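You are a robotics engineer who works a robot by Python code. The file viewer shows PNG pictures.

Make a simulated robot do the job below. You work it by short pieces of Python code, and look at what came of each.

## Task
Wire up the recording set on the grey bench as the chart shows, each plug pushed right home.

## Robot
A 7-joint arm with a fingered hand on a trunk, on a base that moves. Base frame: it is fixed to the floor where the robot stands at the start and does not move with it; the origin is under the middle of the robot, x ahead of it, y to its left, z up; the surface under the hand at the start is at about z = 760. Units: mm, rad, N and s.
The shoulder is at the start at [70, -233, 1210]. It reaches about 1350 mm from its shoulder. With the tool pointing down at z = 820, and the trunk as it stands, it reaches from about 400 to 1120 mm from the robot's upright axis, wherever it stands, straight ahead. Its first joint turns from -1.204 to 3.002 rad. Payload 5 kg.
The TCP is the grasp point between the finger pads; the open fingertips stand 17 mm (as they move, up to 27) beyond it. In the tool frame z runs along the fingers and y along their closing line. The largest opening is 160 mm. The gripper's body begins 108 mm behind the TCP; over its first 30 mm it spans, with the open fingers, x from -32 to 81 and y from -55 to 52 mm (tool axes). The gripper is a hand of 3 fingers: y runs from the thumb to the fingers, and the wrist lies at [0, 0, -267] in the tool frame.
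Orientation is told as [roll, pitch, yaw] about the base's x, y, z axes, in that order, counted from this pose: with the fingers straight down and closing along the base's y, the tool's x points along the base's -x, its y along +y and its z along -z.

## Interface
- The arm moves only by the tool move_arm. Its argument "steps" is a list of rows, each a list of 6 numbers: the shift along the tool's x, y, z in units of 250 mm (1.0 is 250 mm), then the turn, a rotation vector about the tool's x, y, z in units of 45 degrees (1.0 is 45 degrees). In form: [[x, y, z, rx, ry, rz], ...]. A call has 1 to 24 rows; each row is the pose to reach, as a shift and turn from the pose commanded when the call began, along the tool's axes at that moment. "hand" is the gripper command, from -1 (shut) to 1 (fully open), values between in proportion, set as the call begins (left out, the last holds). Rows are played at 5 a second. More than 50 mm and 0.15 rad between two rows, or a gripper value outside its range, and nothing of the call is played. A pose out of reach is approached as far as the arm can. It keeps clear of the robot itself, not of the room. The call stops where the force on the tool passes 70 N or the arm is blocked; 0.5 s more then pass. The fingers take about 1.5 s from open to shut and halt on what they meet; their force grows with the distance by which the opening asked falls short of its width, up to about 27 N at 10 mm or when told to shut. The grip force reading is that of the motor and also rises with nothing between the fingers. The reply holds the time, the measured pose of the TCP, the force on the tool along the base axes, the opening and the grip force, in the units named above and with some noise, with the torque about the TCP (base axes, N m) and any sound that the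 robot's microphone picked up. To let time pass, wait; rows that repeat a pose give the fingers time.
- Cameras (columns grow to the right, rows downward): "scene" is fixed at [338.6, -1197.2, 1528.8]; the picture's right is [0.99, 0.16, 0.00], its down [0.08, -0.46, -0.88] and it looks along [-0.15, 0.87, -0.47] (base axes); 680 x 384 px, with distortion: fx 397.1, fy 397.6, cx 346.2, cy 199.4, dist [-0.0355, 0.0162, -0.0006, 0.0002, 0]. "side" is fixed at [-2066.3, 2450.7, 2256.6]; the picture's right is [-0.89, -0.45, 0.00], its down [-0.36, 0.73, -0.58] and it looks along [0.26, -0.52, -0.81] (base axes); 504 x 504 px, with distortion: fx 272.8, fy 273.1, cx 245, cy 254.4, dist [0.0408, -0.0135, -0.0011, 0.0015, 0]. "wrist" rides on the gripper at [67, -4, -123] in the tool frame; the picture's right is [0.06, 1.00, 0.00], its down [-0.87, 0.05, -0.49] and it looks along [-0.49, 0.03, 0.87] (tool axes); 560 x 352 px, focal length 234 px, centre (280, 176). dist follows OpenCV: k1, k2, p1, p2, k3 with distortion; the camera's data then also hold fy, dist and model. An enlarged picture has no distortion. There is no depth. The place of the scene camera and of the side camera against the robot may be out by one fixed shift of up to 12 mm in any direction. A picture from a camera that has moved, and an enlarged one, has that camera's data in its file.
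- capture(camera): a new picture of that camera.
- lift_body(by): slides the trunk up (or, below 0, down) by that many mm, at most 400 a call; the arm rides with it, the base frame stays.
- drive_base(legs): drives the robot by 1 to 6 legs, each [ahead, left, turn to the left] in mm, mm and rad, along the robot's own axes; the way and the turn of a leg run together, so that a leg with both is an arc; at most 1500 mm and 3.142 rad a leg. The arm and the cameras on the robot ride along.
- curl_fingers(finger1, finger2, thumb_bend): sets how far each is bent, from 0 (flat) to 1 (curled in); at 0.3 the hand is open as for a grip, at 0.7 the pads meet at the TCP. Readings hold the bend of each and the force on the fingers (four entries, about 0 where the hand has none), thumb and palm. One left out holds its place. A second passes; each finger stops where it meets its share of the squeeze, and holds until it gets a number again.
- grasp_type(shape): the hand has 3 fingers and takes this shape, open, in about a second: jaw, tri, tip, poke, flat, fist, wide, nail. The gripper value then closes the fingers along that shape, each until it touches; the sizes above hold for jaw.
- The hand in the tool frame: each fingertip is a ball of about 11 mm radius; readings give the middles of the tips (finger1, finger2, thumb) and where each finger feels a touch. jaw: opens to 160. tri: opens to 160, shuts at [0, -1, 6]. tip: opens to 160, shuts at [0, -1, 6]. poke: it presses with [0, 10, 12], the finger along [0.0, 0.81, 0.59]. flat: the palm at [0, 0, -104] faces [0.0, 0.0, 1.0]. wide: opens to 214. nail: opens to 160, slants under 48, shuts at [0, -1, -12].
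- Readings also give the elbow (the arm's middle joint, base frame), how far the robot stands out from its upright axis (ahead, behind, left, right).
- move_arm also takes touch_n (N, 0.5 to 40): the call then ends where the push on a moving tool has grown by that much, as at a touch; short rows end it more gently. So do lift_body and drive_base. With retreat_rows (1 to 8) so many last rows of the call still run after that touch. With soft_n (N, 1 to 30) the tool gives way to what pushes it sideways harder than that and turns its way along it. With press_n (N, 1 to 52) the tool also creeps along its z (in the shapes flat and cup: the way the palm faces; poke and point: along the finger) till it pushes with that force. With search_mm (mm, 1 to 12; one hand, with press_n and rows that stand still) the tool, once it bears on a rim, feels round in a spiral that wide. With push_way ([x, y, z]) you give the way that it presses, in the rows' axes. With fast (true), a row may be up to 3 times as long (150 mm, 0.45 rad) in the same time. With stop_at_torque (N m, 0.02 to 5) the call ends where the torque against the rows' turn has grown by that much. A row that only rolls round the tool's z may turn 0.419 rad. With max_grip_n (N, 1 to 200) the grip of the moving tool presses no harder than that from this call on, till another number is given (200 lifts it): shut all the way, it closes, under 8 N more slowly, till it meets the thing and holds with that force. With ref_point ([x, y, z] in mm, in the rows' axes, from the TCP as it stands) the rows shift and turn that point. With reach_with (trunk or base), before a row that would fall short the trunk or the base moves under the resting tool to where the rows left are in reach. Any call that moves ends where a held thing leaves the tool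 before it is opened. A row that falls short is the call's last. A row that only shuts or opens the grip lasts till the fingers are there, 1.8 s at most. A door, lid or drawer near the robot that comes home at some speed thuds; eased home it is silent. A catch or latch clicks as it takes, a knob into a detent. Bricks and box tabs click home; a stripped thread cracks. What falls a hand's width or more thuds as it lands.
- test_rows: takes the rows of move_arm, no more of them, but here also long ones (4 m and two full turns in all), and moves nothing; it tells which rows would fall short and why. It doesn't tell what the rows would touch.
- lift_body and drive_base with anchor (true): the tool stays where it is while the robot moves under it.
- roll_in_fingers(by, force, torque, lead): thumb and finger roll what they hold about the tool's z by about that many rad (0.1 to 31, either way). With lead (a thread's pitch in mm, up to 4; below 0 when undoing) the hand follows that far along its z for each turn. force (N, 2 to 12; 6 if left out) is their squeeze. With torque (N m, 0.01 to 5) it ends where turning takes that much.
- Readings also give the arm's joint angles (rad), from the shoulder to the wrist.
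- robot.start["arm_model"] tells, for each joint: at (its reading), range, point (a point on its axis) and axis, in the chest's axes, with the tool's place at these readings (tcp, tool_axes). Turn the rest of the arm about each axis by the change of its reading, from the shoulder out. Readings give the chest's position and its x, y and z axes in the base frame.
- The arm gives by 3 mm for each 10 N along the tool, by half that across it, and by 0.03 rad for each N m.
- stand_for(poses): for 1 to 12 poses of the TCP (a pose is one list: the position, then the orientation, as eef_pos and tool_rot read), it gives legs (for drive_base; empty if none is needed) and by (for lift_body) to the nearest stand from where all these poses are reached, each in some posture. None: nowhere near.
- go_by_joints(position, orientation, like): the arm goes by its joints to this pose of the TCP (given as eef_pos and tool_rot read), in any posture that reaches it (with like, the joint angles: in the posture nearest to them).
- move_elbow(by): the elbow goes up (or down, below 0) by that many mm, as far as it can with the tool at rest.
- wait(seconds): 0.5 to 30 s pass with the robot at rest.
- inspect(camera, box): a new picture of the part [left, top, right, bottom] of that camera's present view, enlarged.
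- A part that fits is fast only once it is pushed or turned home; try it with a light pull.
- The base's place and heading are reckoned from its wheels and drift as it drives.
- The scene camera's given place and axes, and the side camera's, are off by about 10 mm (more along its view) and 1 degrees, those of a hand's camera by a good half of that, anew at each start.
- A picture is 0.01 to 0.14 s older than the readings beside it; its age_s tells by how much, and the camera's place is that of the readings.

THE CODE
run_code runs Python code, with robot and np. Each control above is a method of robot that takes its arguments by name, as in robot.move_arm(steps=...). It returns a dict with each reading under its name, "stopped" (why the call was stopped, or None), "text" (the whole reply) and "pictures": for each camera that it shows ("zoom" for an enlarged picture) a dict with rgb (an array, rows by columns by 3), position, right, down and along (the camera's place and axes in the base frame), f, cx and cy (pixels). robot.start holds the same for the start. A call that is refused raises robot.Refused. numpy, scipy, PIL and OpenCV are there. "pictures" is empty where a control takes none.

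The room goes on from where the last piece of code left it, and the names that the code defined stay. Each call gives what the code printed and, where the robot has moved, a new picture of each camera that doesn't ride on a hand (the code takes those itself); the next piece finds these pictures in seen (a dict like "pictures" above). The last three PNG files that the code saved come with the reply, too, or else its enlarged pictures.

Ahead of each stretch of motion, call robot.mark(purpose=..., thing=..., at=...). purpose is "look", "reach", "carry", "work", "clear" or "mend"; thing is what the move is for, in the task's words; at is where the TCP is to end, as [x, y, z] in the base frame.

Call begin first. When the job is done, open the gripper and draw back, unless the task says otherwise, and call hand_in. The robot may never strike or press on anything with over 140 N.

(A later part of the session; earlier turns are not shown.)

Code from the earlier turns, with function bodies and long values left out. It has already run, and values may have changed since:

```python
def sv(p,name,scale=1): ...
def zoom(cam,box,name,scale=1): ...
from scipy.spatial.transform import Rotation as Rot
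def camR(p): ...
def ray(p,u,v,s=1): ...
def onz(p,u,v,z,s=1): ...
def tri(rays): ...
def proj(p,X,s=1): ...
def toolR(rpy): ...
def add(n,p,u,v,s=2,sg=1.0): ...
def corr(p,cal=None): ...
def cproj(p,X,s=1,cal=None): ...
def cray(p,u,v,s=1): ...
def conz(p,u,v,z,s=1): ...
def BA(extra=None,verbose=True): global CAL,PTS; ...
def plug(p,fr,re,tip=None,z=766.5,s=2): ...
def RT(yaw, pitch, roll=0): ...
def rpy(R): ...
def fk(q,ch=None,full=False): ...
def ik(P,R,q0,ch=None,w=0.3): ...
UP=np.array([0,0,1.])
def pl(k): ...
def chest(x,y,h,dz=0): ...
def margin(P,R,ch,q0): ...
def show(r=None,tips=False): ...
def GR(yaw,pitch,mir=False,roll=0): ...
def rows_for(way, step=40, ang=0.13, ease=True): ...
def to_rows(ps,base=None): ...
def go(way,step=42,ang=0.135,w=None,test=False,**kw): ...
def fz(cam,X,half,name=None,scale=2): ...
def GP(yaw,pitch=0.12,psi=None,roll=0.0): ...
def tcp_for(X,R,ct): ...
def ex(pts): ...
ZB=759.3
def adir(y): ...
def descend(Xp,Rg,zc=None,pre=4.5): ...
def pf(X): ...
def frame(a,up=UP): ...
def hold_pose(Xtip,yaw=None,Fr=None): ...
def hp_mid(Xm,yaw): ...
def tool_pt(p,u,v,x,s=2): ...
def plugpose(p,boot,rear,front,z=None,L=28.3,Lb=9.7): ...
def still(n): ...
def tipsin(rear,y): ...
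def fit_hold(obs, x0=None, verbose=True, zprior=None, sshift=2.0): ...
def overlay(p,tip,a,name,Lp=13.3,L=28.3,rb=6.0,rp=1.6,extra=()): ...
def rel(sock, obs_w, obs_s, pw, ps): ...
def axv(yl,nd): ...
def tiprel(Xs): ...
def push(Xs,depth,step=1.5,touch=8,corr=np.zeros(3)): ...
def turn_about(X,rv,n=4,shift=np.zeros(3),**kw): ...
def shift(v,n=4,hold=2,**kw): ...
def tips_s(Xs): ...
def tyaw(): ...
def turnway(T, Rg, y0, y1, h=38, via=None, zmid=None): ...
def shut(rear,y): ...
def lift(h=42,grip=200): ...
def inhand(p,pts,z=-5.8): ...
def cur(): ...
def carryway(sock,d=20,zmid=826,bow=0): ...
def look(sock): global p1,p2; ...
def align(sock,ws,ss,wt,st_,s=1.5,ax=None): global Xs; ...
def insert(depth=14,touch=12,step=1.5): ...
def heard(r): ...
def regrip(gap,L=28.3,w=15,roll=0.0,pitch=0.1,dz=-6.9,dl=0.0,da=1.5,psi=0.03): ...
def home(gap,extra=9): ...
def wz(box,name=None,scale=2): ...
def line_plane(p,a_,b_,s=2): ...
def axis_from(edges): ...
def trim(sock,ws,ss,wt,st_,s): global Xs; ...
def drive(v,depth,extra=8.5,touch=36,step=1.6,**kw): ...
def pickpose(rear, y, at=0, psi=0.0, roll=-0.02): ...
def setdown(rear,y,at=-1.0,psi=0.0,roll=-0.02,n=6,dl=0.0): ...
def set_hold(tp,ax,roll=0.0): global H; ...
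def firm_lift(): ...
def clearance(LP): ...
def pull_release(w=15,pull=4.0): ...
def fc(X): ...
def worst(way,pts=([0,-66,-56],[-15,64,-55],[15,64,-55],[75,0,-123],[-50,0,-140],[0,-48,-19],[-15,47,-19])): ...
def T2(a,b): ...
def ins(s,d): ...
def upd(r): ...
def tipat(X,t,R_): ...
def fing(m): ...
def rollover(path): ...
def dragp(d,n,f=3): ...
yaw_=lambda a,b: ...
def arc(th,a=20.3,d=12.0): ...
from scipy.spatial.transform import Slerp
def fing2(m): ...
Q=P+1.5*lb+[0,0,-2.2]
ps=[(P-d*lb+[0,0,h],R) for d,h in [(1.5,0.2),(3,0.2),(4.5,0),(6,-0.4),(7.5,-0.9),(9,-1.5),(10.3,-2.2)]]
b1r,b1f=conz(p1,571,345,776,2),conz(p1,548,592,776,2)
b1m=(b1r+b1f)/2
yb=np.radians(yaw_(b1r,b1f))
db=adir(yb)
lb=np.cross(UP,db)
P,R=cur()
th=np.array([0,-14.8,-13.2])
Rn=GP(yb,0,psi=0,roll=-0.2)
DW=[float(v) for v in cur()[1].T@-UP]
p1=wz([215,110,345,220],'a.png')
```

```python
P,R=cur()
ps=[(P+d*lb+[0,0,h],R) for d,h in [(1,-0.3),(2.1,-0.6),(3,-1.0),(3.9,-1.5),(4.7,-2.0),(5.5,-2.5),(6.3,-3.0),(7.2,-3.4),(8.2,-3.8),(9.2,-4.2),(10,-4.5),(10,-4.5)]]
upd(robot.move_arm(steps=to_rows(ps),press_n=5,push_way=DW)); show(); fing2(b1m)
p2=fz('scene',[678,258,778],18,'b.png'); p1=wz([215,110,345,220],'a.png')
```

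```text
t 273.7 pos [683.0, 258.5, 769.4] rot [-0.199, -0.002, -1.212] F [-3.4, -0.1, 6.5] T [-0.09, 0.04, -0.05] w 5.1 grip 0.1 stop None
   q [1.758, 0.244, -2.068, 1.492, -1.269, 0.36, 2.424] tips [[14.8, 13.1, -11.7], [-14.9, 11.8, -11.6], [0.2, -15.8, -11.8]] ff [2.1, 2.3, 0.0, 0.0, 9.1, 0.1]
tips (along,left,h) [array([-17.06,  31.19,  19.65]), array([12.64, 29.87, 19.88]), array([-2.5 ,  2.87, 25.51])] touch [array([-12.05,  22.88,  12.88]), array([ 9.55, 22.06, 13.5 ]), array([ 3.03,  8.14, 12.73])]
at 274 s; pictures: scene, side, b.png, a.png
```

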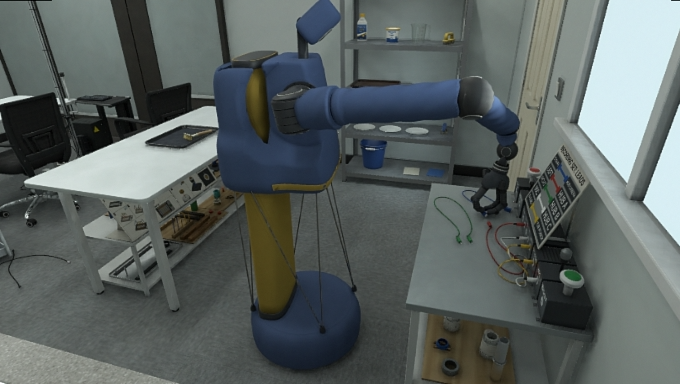

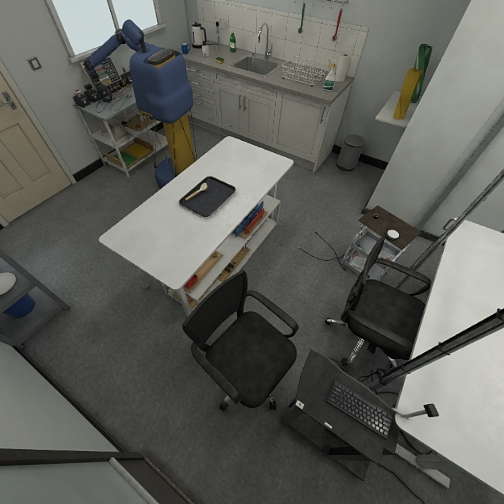

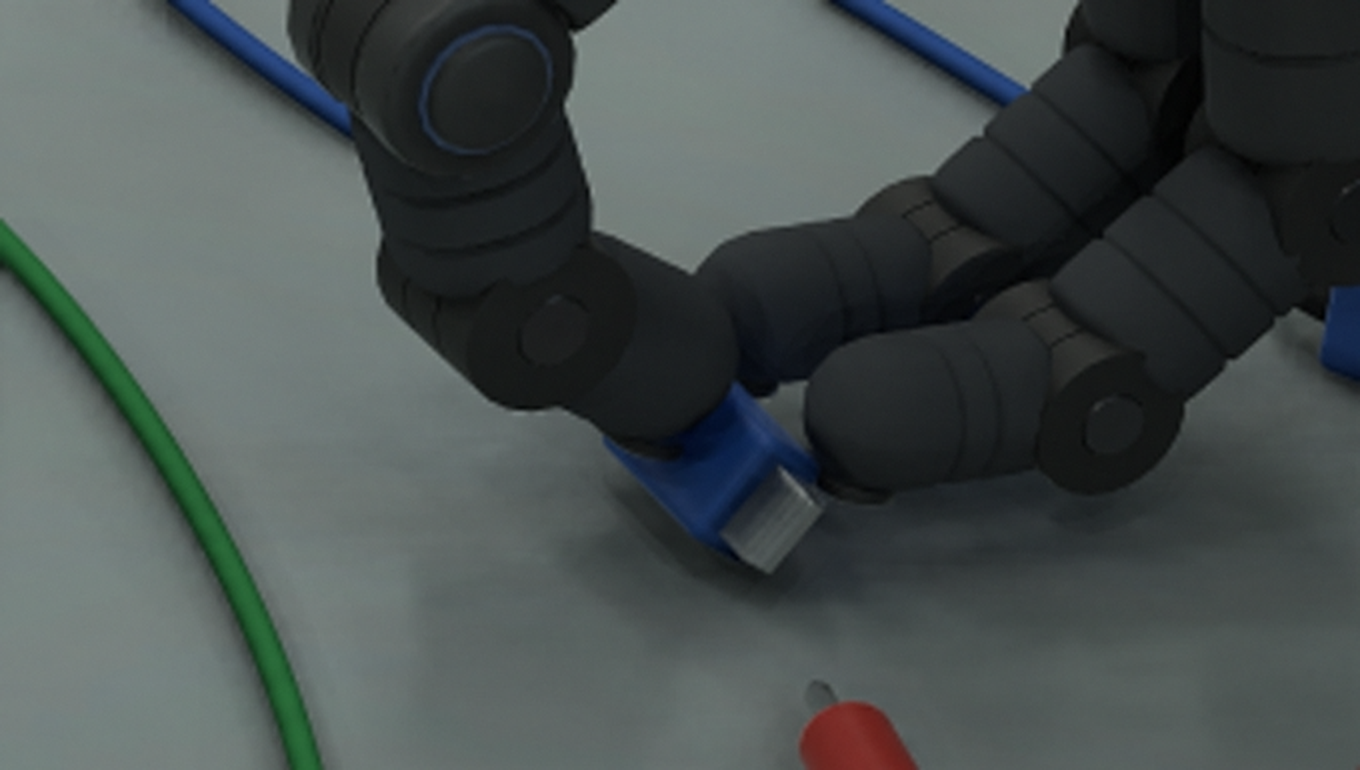

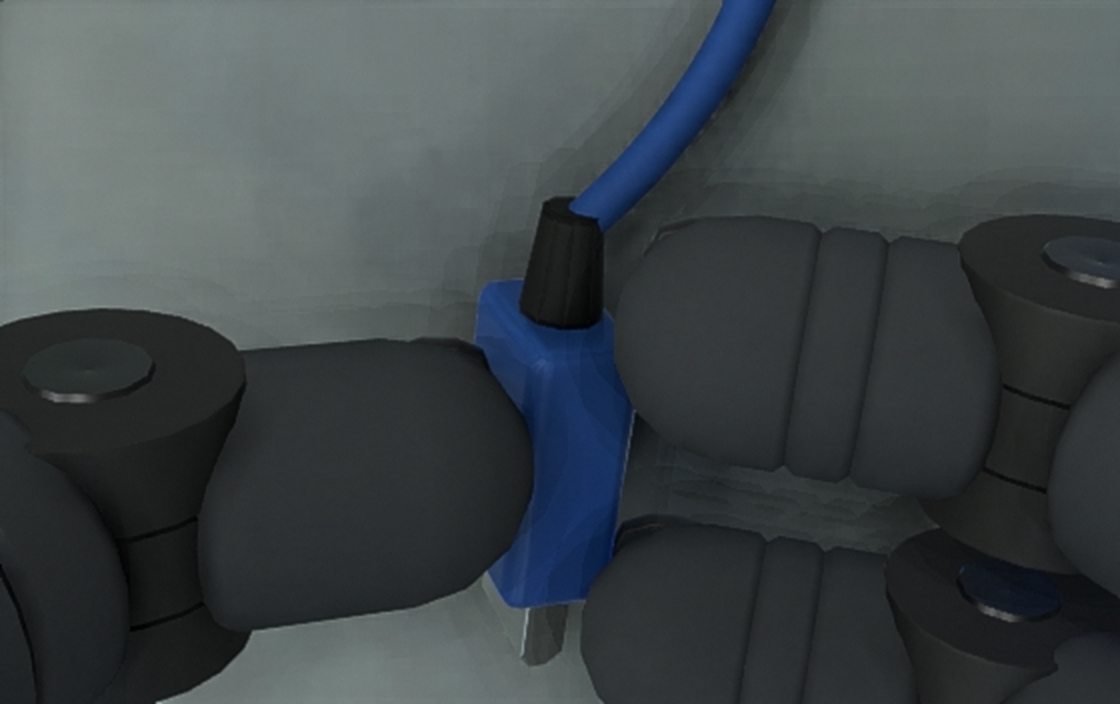

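```python
def ostep(w,roll,dl,dz,f=5,n=3,da=0):
    P,R=cur(); nt=np.array([0,4.5,-5.5]); X=P+R@nt; Rn=GP(yb,0,psi=0,roll=roll); sl=Slerp([0,1],Rot.from_matrix([R,Rn]))
    ps=[tipat(X+(dl*lb+da*db+[0,0,dz])*s,nt,sl(s).as_matrix()) for s in np.arange(1,n+1)/n]
    upd(robot.move_arm(steps=to_rows(ps+[ps[-1]]),hand=w/80-1,press_n=f,push_way=[float(v) for v in R.T@-UP])); show(); fing2(b1m)
ostep(8.3,-0.15,0.8,-1.6)
p2=fz('scene',[678,258,778],18,'b.png'); p1=wz([215,110,345,220],'a.png')
```

```text
t 275.2 pos [683.7, 259.7, 768.3] rot [-0.147, -0.001, -1.21] F [-1.0, -0.1, 4.0] T [-0.03, 0.03, 0.0] w 8.4 grip 0.1 stop None
   q [1.758, 0.271, -2.058, 1.536, -1.239, 0.302, 2.452] tips [[15.3, 13.8, -12.0], [-15.1, 14.6, -12.1], [-0.2, -14.6, -14.3]] ff [0.8, 0.5, 0.0, 0.1, 3.0, 0.0]
tips (along,left,h) [array([-18.83,  32.69,  19.14]), array([11.57, 33.54, 19.15]), array([-3.3 ,  4.96, 25.6 ])] touch [array([-14.61,  26.11,  10.82]), array([11.39, 25.51, 12.05]), array([-2.19, 10.68, 13.73])]
at 275 s; pictures: scene, side, b.png, a.png
```

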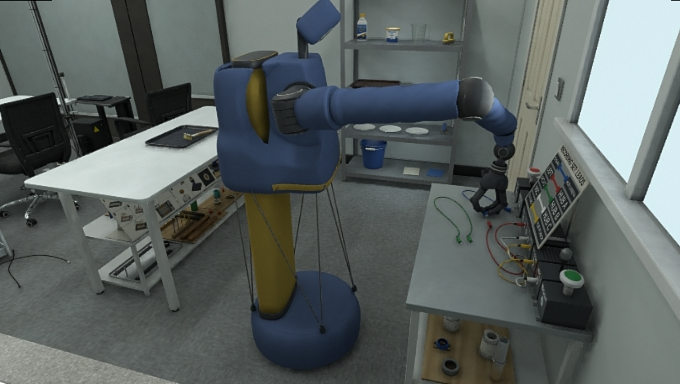

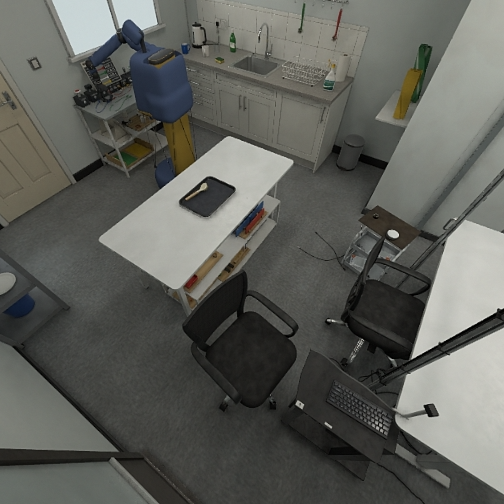

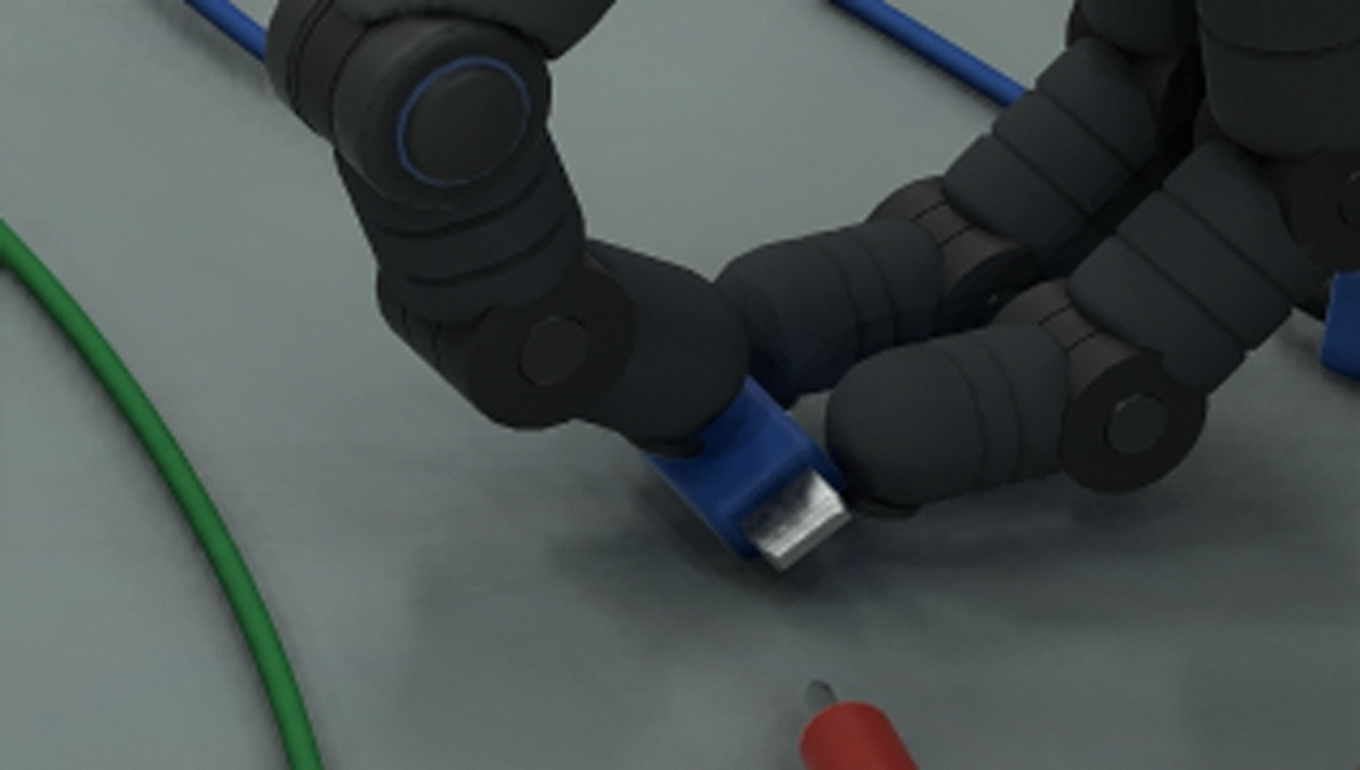

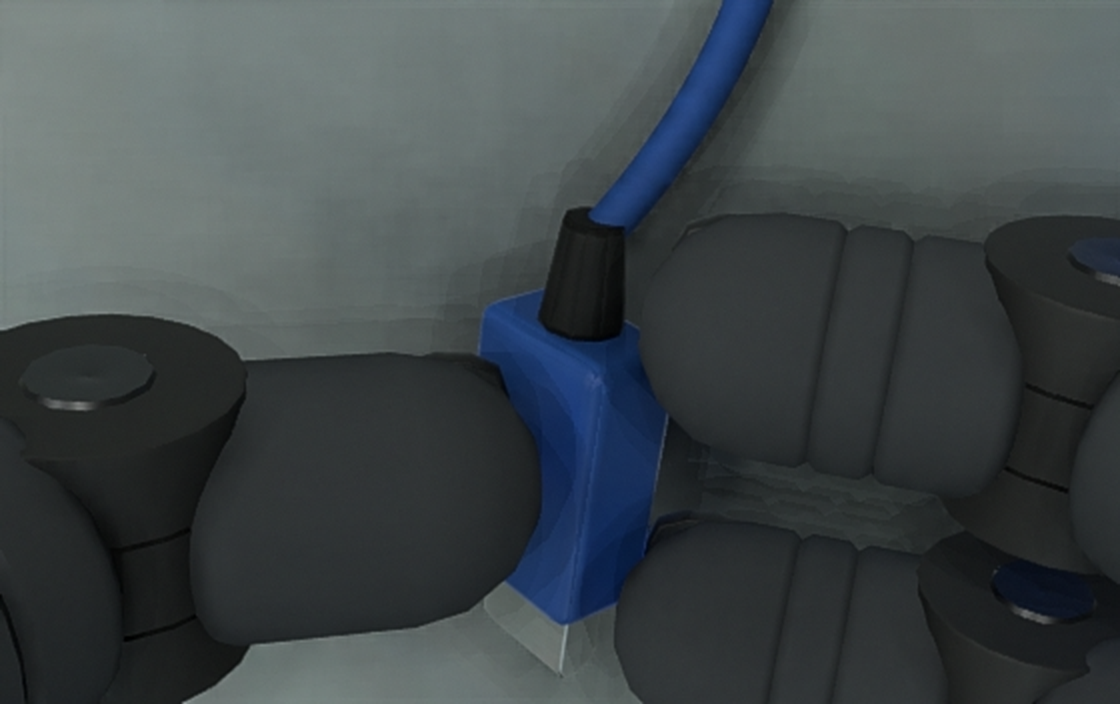

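```python
ostep(11.8,-0.07,0.8,-1.6)
p2=fz('scene',[678,258,778],18,'b.png'); p1=wz([215,110,345,220],'a.png')
```

```text
t 276.5 pos [685.9, 261.3, 761.3] rot [-0.071, -0.001, -1.209] F [-0.4, 0.8, 0.4] T [0.0, -0.05, -0.01] w 12.0 grip 0.0 stop None
   q [1.751, 0.305, -2.047, 1.599, -1.19, 0.211, 2.489] tips [[15.7, 16.0, -12.0], [-14.8, 16.8, -12.1], [-0.4, -18.0, -12.4]] ff [0.1, 0.0, 0.0, 0.1, 0.1, 0.1]
tips (along,left,h) [array([-19.  ,  36.35,  12.85]), array([11.5 , 37.2 , 12.92]), array([-2.86,  2.49, 15.67])] touch []
at 277 s; pictures: scene, side, b.png, a.png
```

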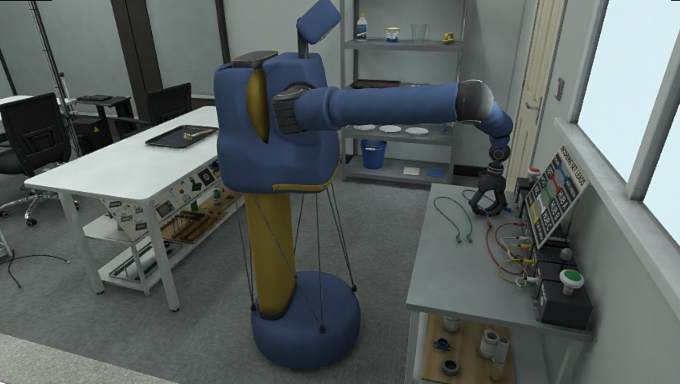

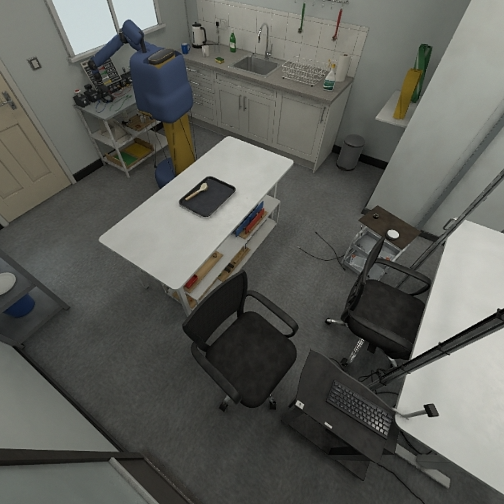

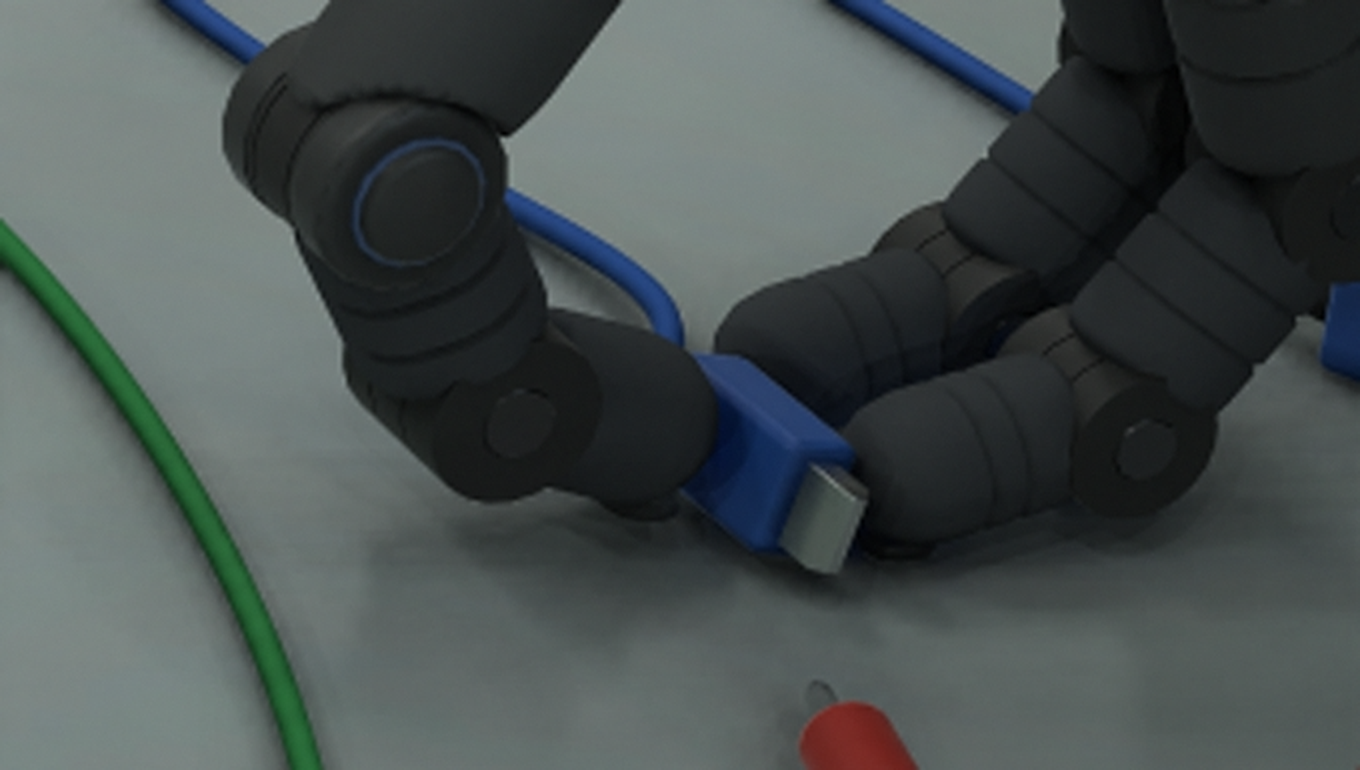

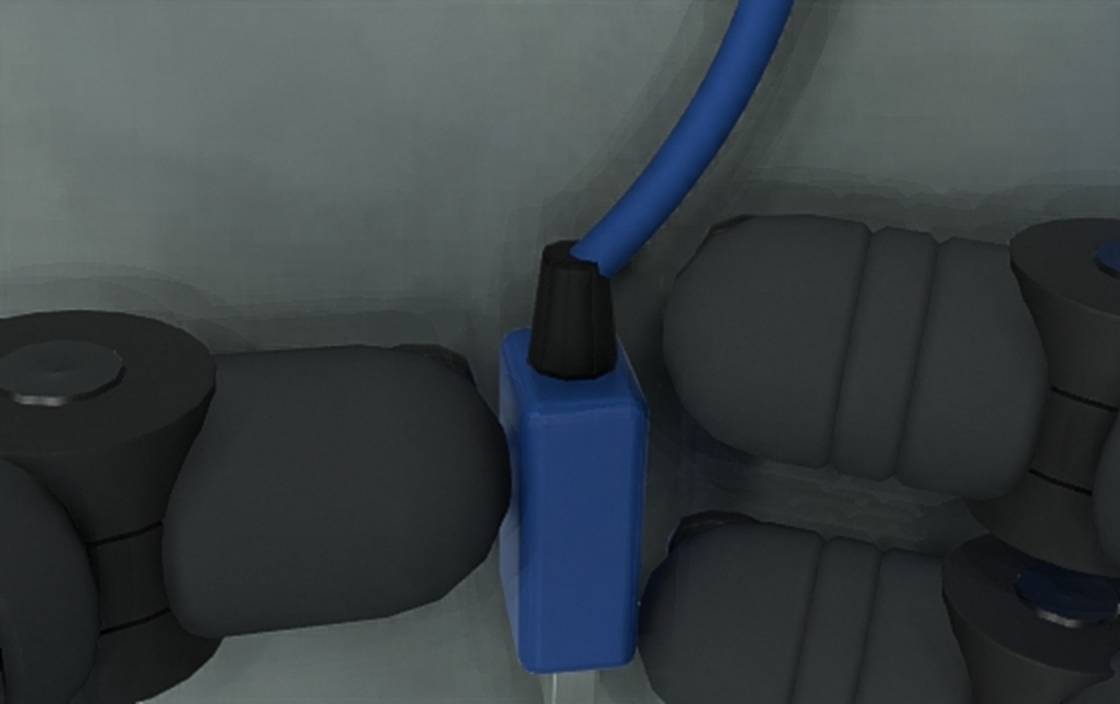

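```python
P,R=cur(); Rj=GP(yb,0,psi=0,roll=0.12)
robot.mark(purpose='mend',thing='tip the blue plug flat',at=list(P+[0,0,32]))
go([(P+[0,0,18],R),(P-6*lb+[0,0,52],Rj)],step=15)
p1=wz([215,100,345,210],'a.png')
upd(robot.grasp_type(shape='jaw')); show()
upd(robot.move_arm(steps=still(1),hand=-0.9)); show()
p2=fz('scene',[715,270,778],30,'b.png')
```

```text
t 278.1 pos [680.5, 258.6, 813.7] rot [0.123, -0.002, -1.211] F [-0.4, 1.2, -0.6] T [0.0, -0.01, 0.0] w 11.7 grip 0.1 stop None
   q [1.822, 0.403, -2.007, 1.794, -1.133, 0.044, 2.587] tips [[15.7, 16.0, -12.0], [-15.4, 15.4, -12.0], [-0.4, -18.0, -12.4]] ff [0.0, 0.0, 0.0, 0.0, 0.0, 0.0]
t 279.0 pos [680.1, 258.3, 813.8] rot [0.121, 0.0, -1.211] F [0.0, -0.5, 0.5] T [-0.04, 0.01, -0.01] w 159.1 grip 0.1 stop None
   q [1.822, 0.403, -2.007, 1.794, -1.133, 0.044, 2.587] tips [[15.3, 88.0, 7.3], [-14.9, 88.3, 7.1], [-0.4, -89.6, 5.9]] ff [0.0, 0.1, 0.0, 0.0, 0.1, 0.1]
t 282.4 pos [680.1, 258.3, 813.8] rot [0.121, 0.0, -1.211] F [0.1, 0.8, 0.1] T [0.0, 0.0, -0.01] w 7.7 grip 0.1 stop None
   q [1.822, 0.403, -2.007, 1.794, -1.133, 0.044, 2.587] tips [[15.5, 14.2, 6.0], [-15.0, 14.3, 5.9], [0.6, -15.6, 5.2]] ff [0.0, 0.1, 0.0, 0.0, 0.1, 0.0]
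at 282 s; pictures: scene, side, a.png, b.png
```

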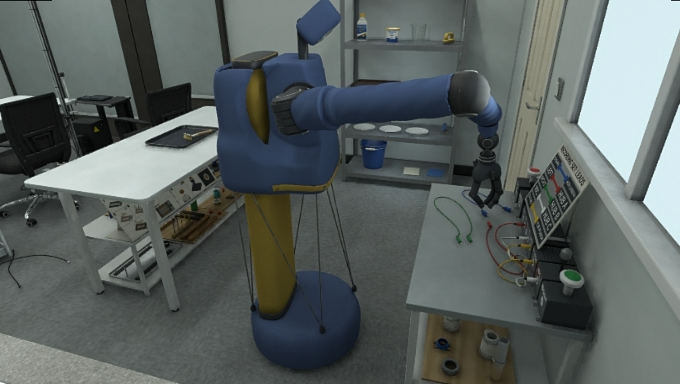

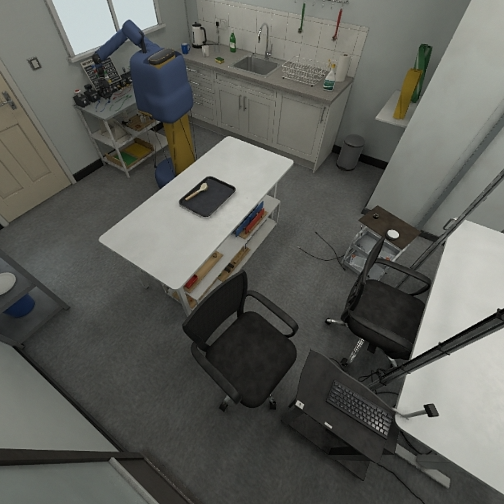

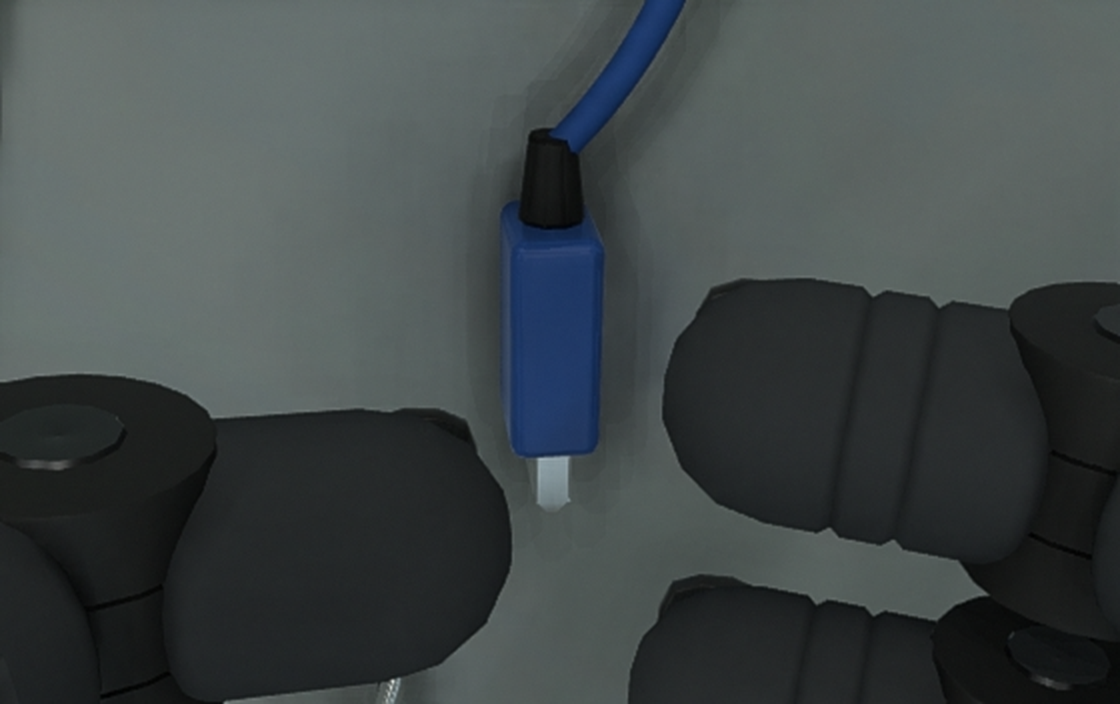

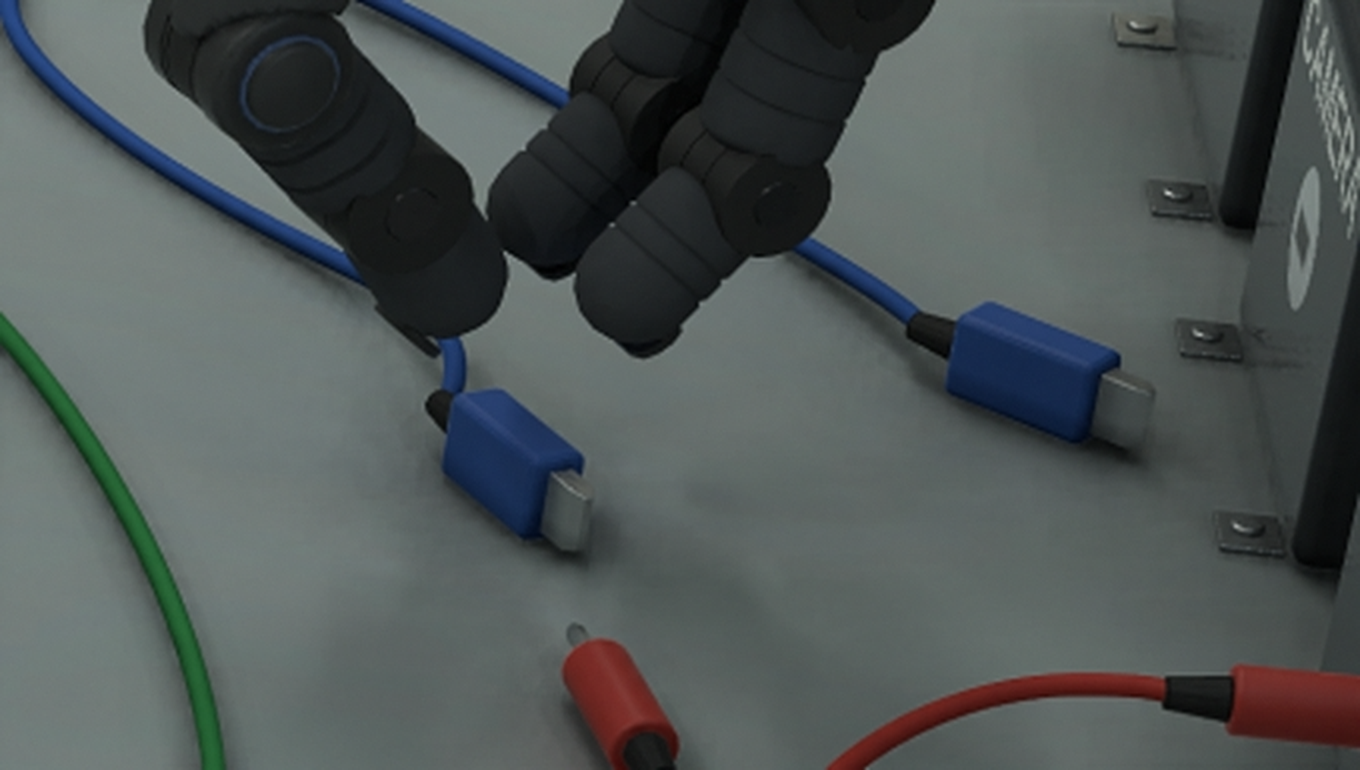

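```python
b1r,b1f=conz(p1,556,248,776,2),conz(p1,554,455,776,2); b1m=(b1r+b1f)/2; b1m[2]=ZB; print(b1m,yaw_(b1r,b1f))
yb=np.radians(yaw_(b1r,b1f)); db=adir(yb); lb=np.cross(UP,db); Rj=GP(yb,0,psi=0,roll=0.13); fm=np.array([0,4,5.4])
go([tipat(b1m-3.0*lb+[0,0,38],fm,Rj),tipat(b1m-3.5*lb+[0,0,31.5],fm,Rj)],step=3.5,hand=-1,max_grip_n=9); fing2(b1m)
DW=[float(v) for v in cur()[1].T@-UP]; P,R=cur()
ps=[(P+[0,0,-0.5],R)]*4+[(P+d*lb+[0,0,h-0.5],R) for d,h in [(2,0),(4,0),(6,0),(8,0),(10,0),(12,0),(14,0),(16,-0.1),(18,-0.4),(20,-0.8),(22,-1.2),(24,-1.6),(26,-2.1),(28,-2.6),(30,-3.2),(32,-3.8),(33,-4.0)]]
upd(robot.move_arm(steps=to_rows(ps),press_n=3.5,push_way=DW)); show(); fing2(b1m)
p2=fz('scene',[705,272,778],26,'b.png'); p1=wz([200,90,400,230],'a.png')
```

```text
[683.71 259.16 759.3 ] -66.22804124281171
t 283.9 pos [677.1, 251.7, 795.2] rot [0.127, 0.002, -1.157] F [-0.4, 0.4, -0.4] T [-0.02, -0.02, 0.0] w 0.0 grip 9.1 stop None
   q [1.801, 0.421, -2.018, 1.801, -1.108, 0.019, 2.524] tips [[15.3, 6.6, 4.8], [-15.2, 5.8, 5.1], [-0.6, -7.4, 3.4]] ff [0.0, 0.0, 0.0, 0.0, 0.1, 0.0]
tips (along,left,h) [array([-15.48,  -1.45,  32.25]), array([15.02, -2.25, 31.81]), array([  0.4 , -15.54,  31.84])] touch []
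t 288.6 pos [707.1, 265.8, 788.5] rot [0.127, 0.004, -1.157] F [-0.5, -0.4, 5.2] T [-0.02, 0.08, 0.01] w 0.0 grip 9.3 stop None
   q [1.778, 0.382, -2.011, 1.709, -1.108, 0.04, 2.478] tips [[15.2, 5.0, 5.0], [-15.3, 5.1, 6.2], [0.7, -5.9, 3.1]] ff [0.1, 0.0, 0.1, 0.1, 9.6, 0.1]
tips (along,left,h) [array([-16.39,  30.03,  25.43]), array([14.1 , 30.24, 24.14]), array([-1.91, 18.96, 25.89])] touch [None, None, array([-1.83, 22.92, 19.33])]
at 289 s; pictures: scene, side, b.png, a.png
```

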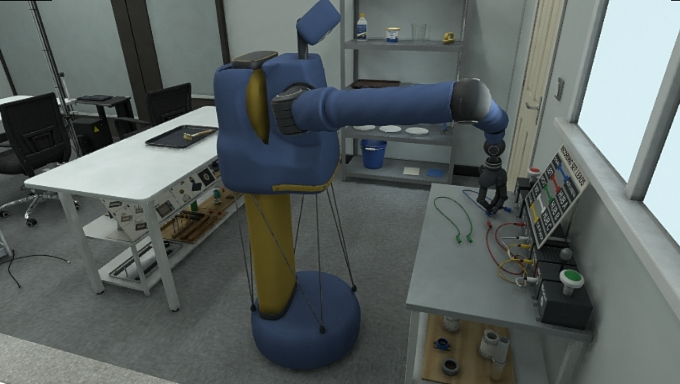

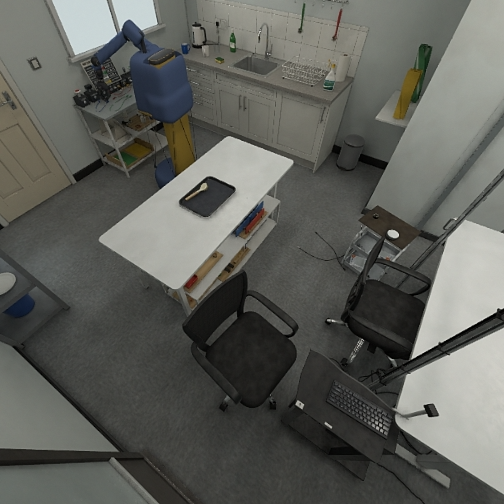

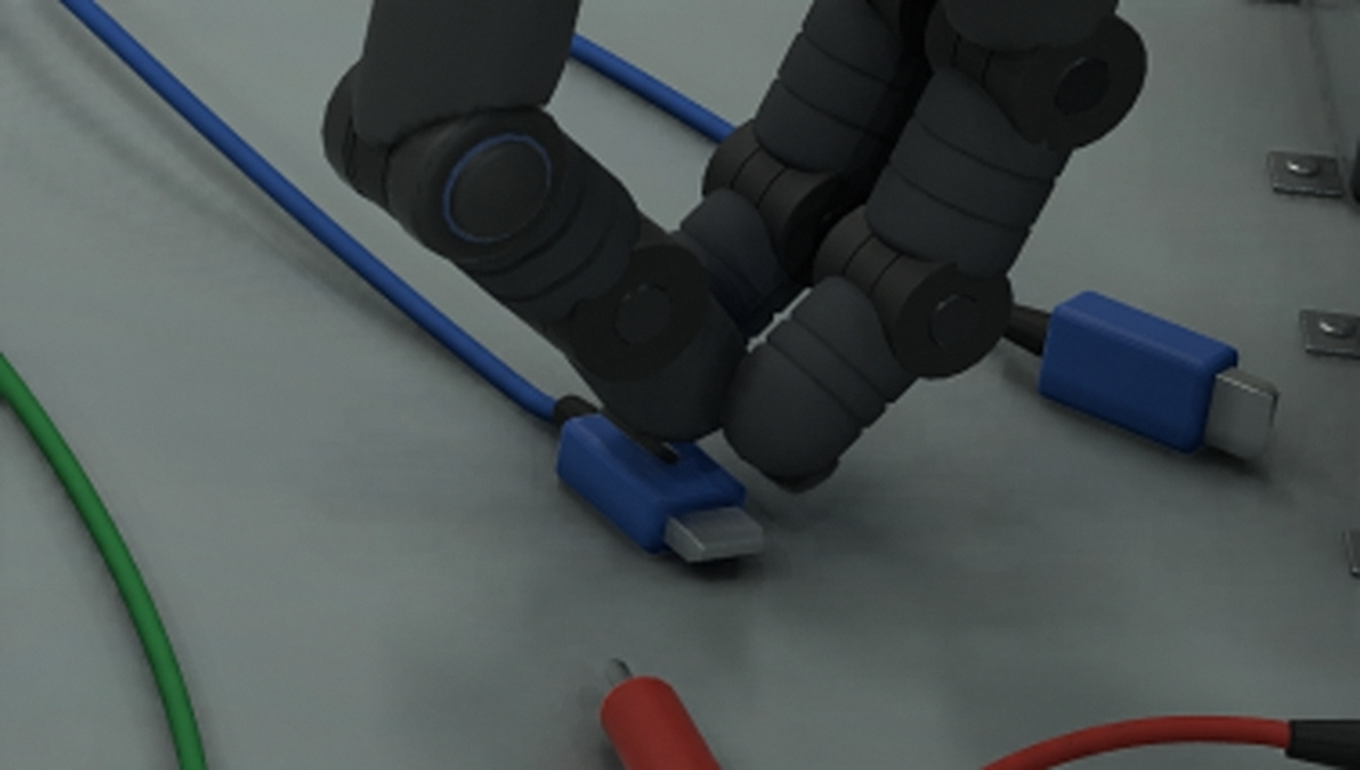

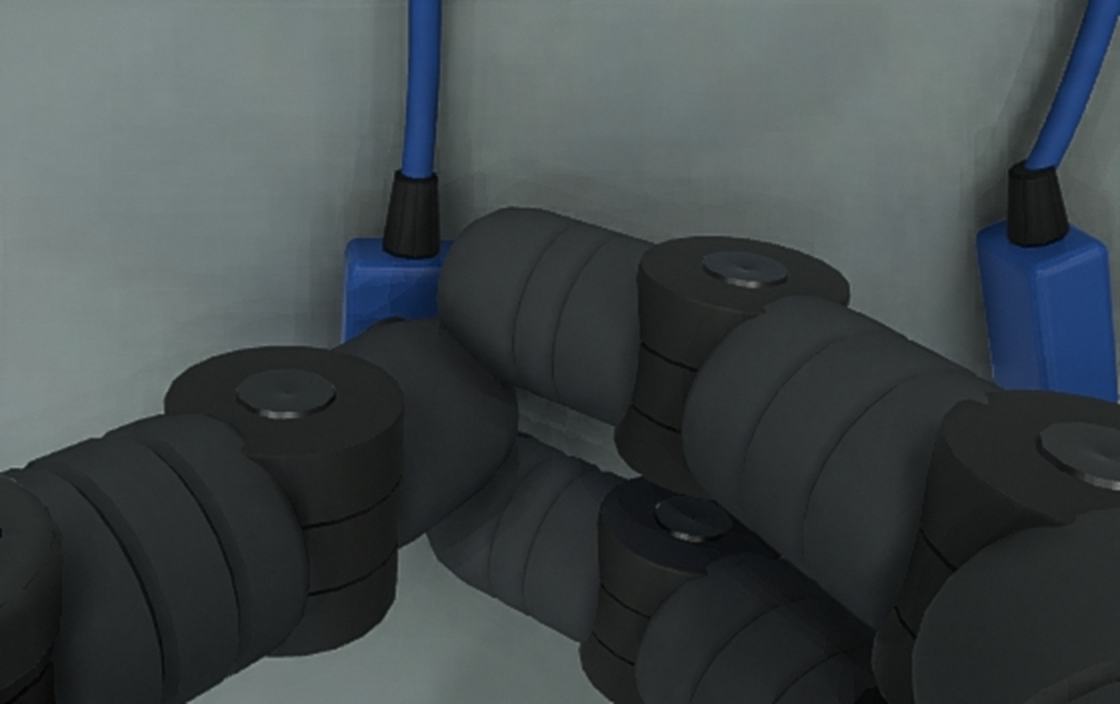

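```python
P,R=cur()
upd(robot.move_arm(steps=to_rows([(P+[0,0,2],R),(P+[0,0,4],R)]))); show(); fing2(b1m)
p2=fz('scene',[705,272,772],18,'a.png')
import time; time.sleep(1.5)
p2=fz('scene',[705,272,772],18,'b.png'); p3=fz('scene',[680,350,772],55,'c.png')
```

```text
t 289.7 pos [709.0, 265.1, 792.2] rot [0.127, 0.002, -1.157] F [0.3, -0.9, 0.7] T [-0.02, 0.01, 0.02] w 0.0 grip 8.9 stop None
   q [1.782, 0.382, -2.007, 1.71, -1.112, 0.042, 2.478] tips [[15.2, 5.0, 5.0], [-14.8, 5.2, 5.0], [-0.1, -5.9, 4.4]] ff [0.0, 0.0, 0.0, 0.1, 0.1, 0.1]
tips (along,left,h) [array([-15.41,  30.64,  28.17]), array([14.59, 30.81, 28.13]), array([-0.12, 19.73, 27.36])] touch []
at 292 s; pictures: scene, side, a.png, b.png, c.png
```

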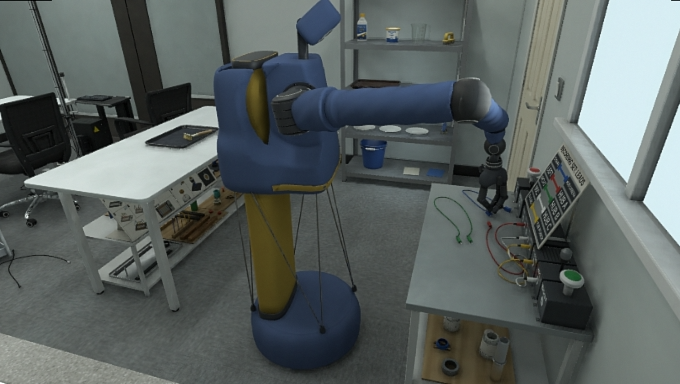

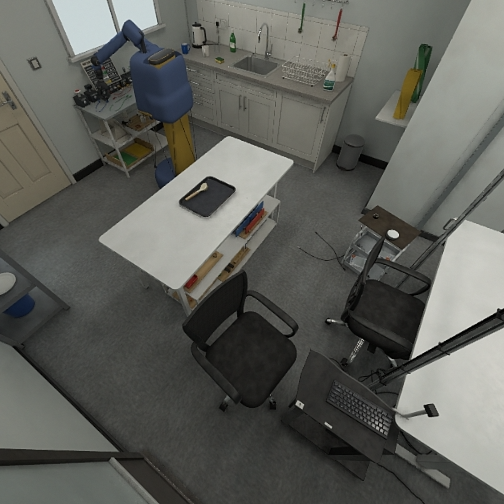

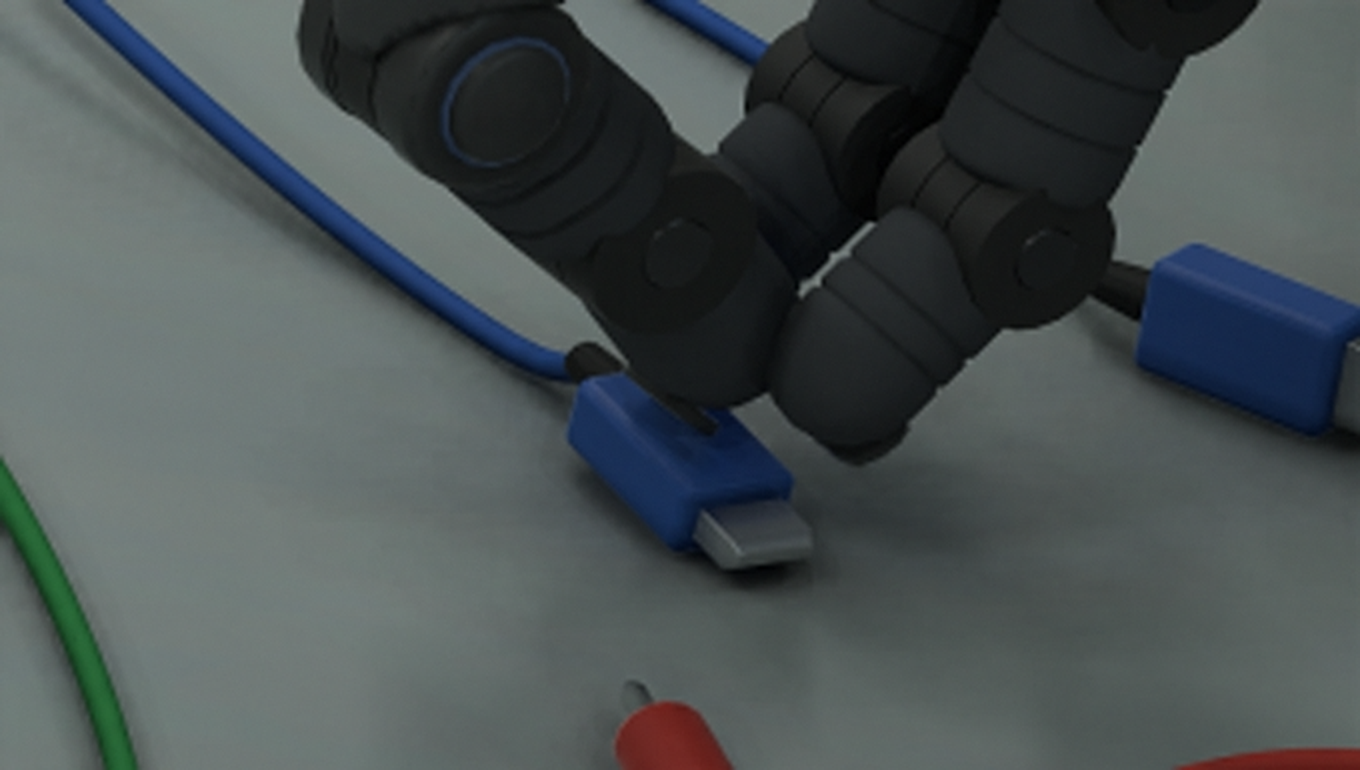

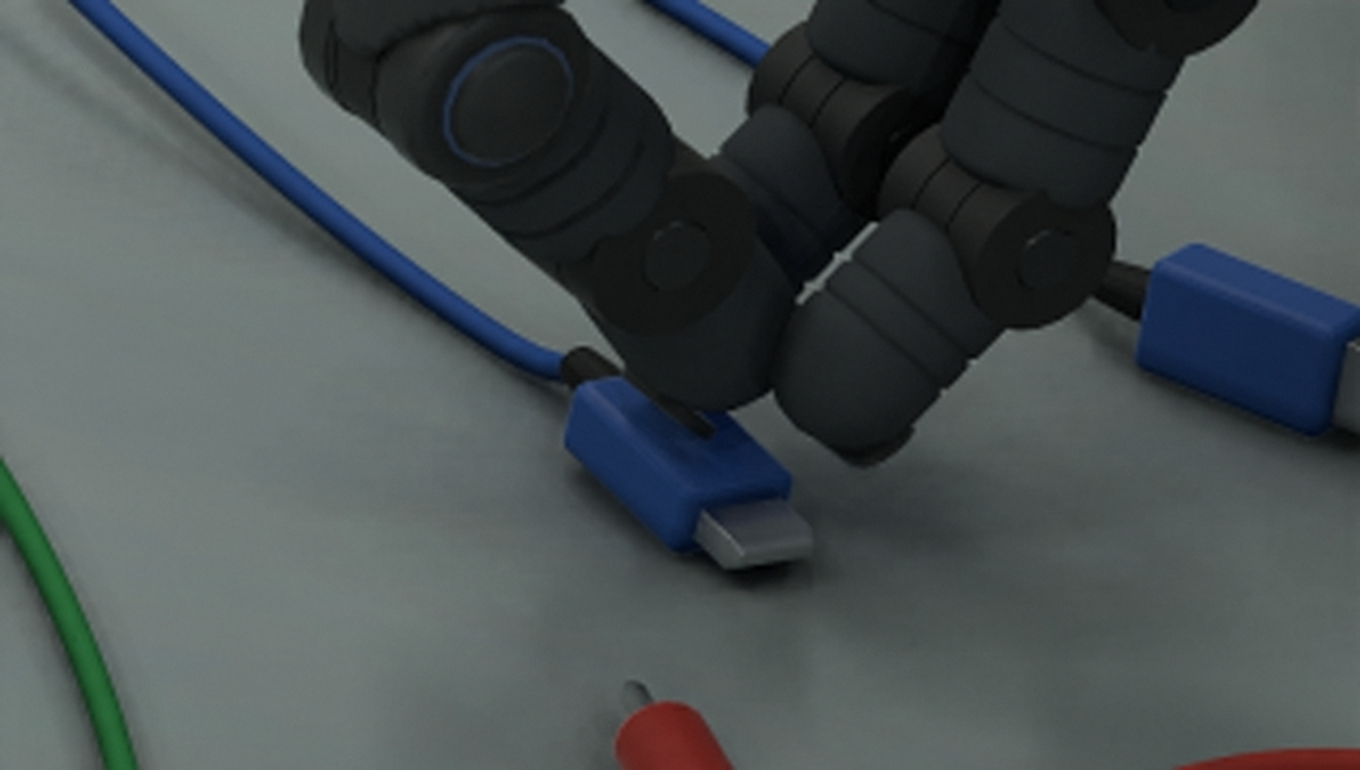

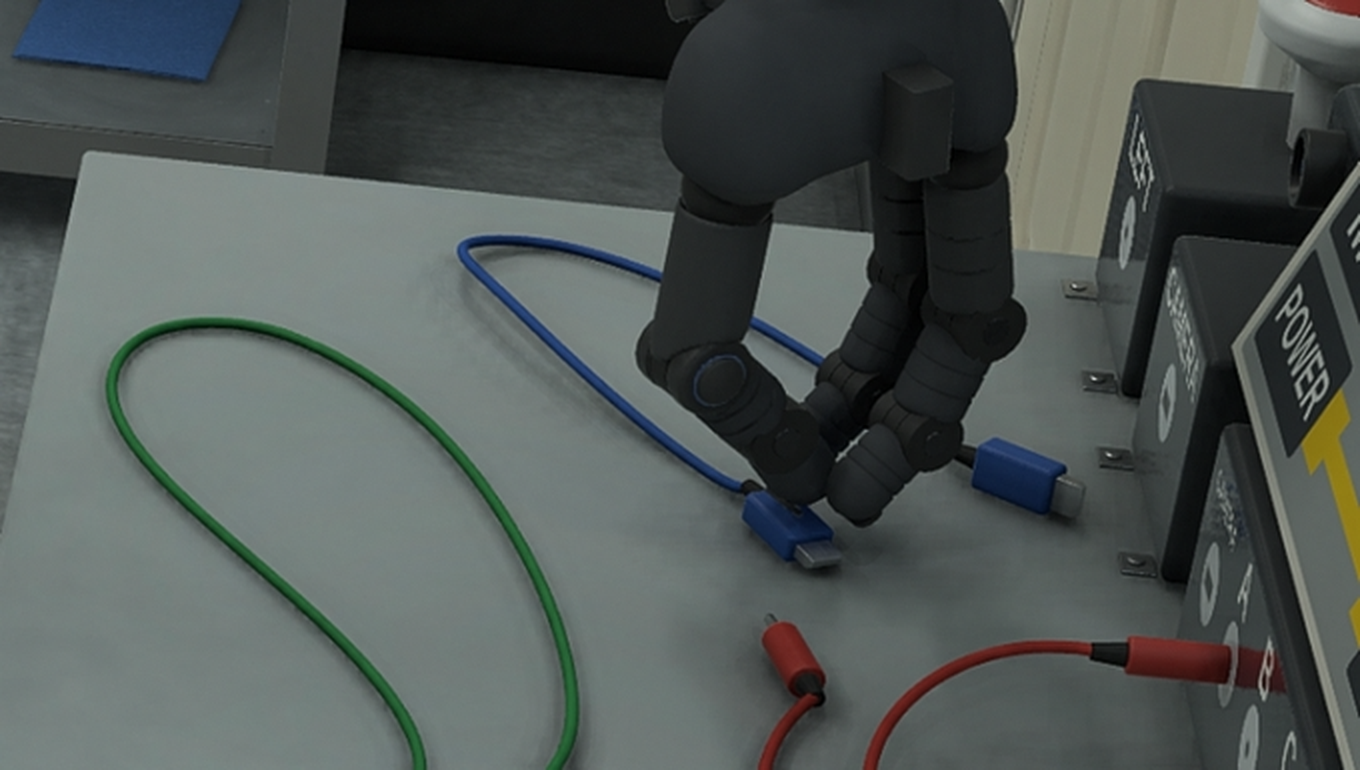

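```python
p2=fz('scene',[705,272,772],18,'a.png'); p1=wz([200,90,400,230],'b.png')
```

```text
at 295 s; pictures: a.png, b.png
```

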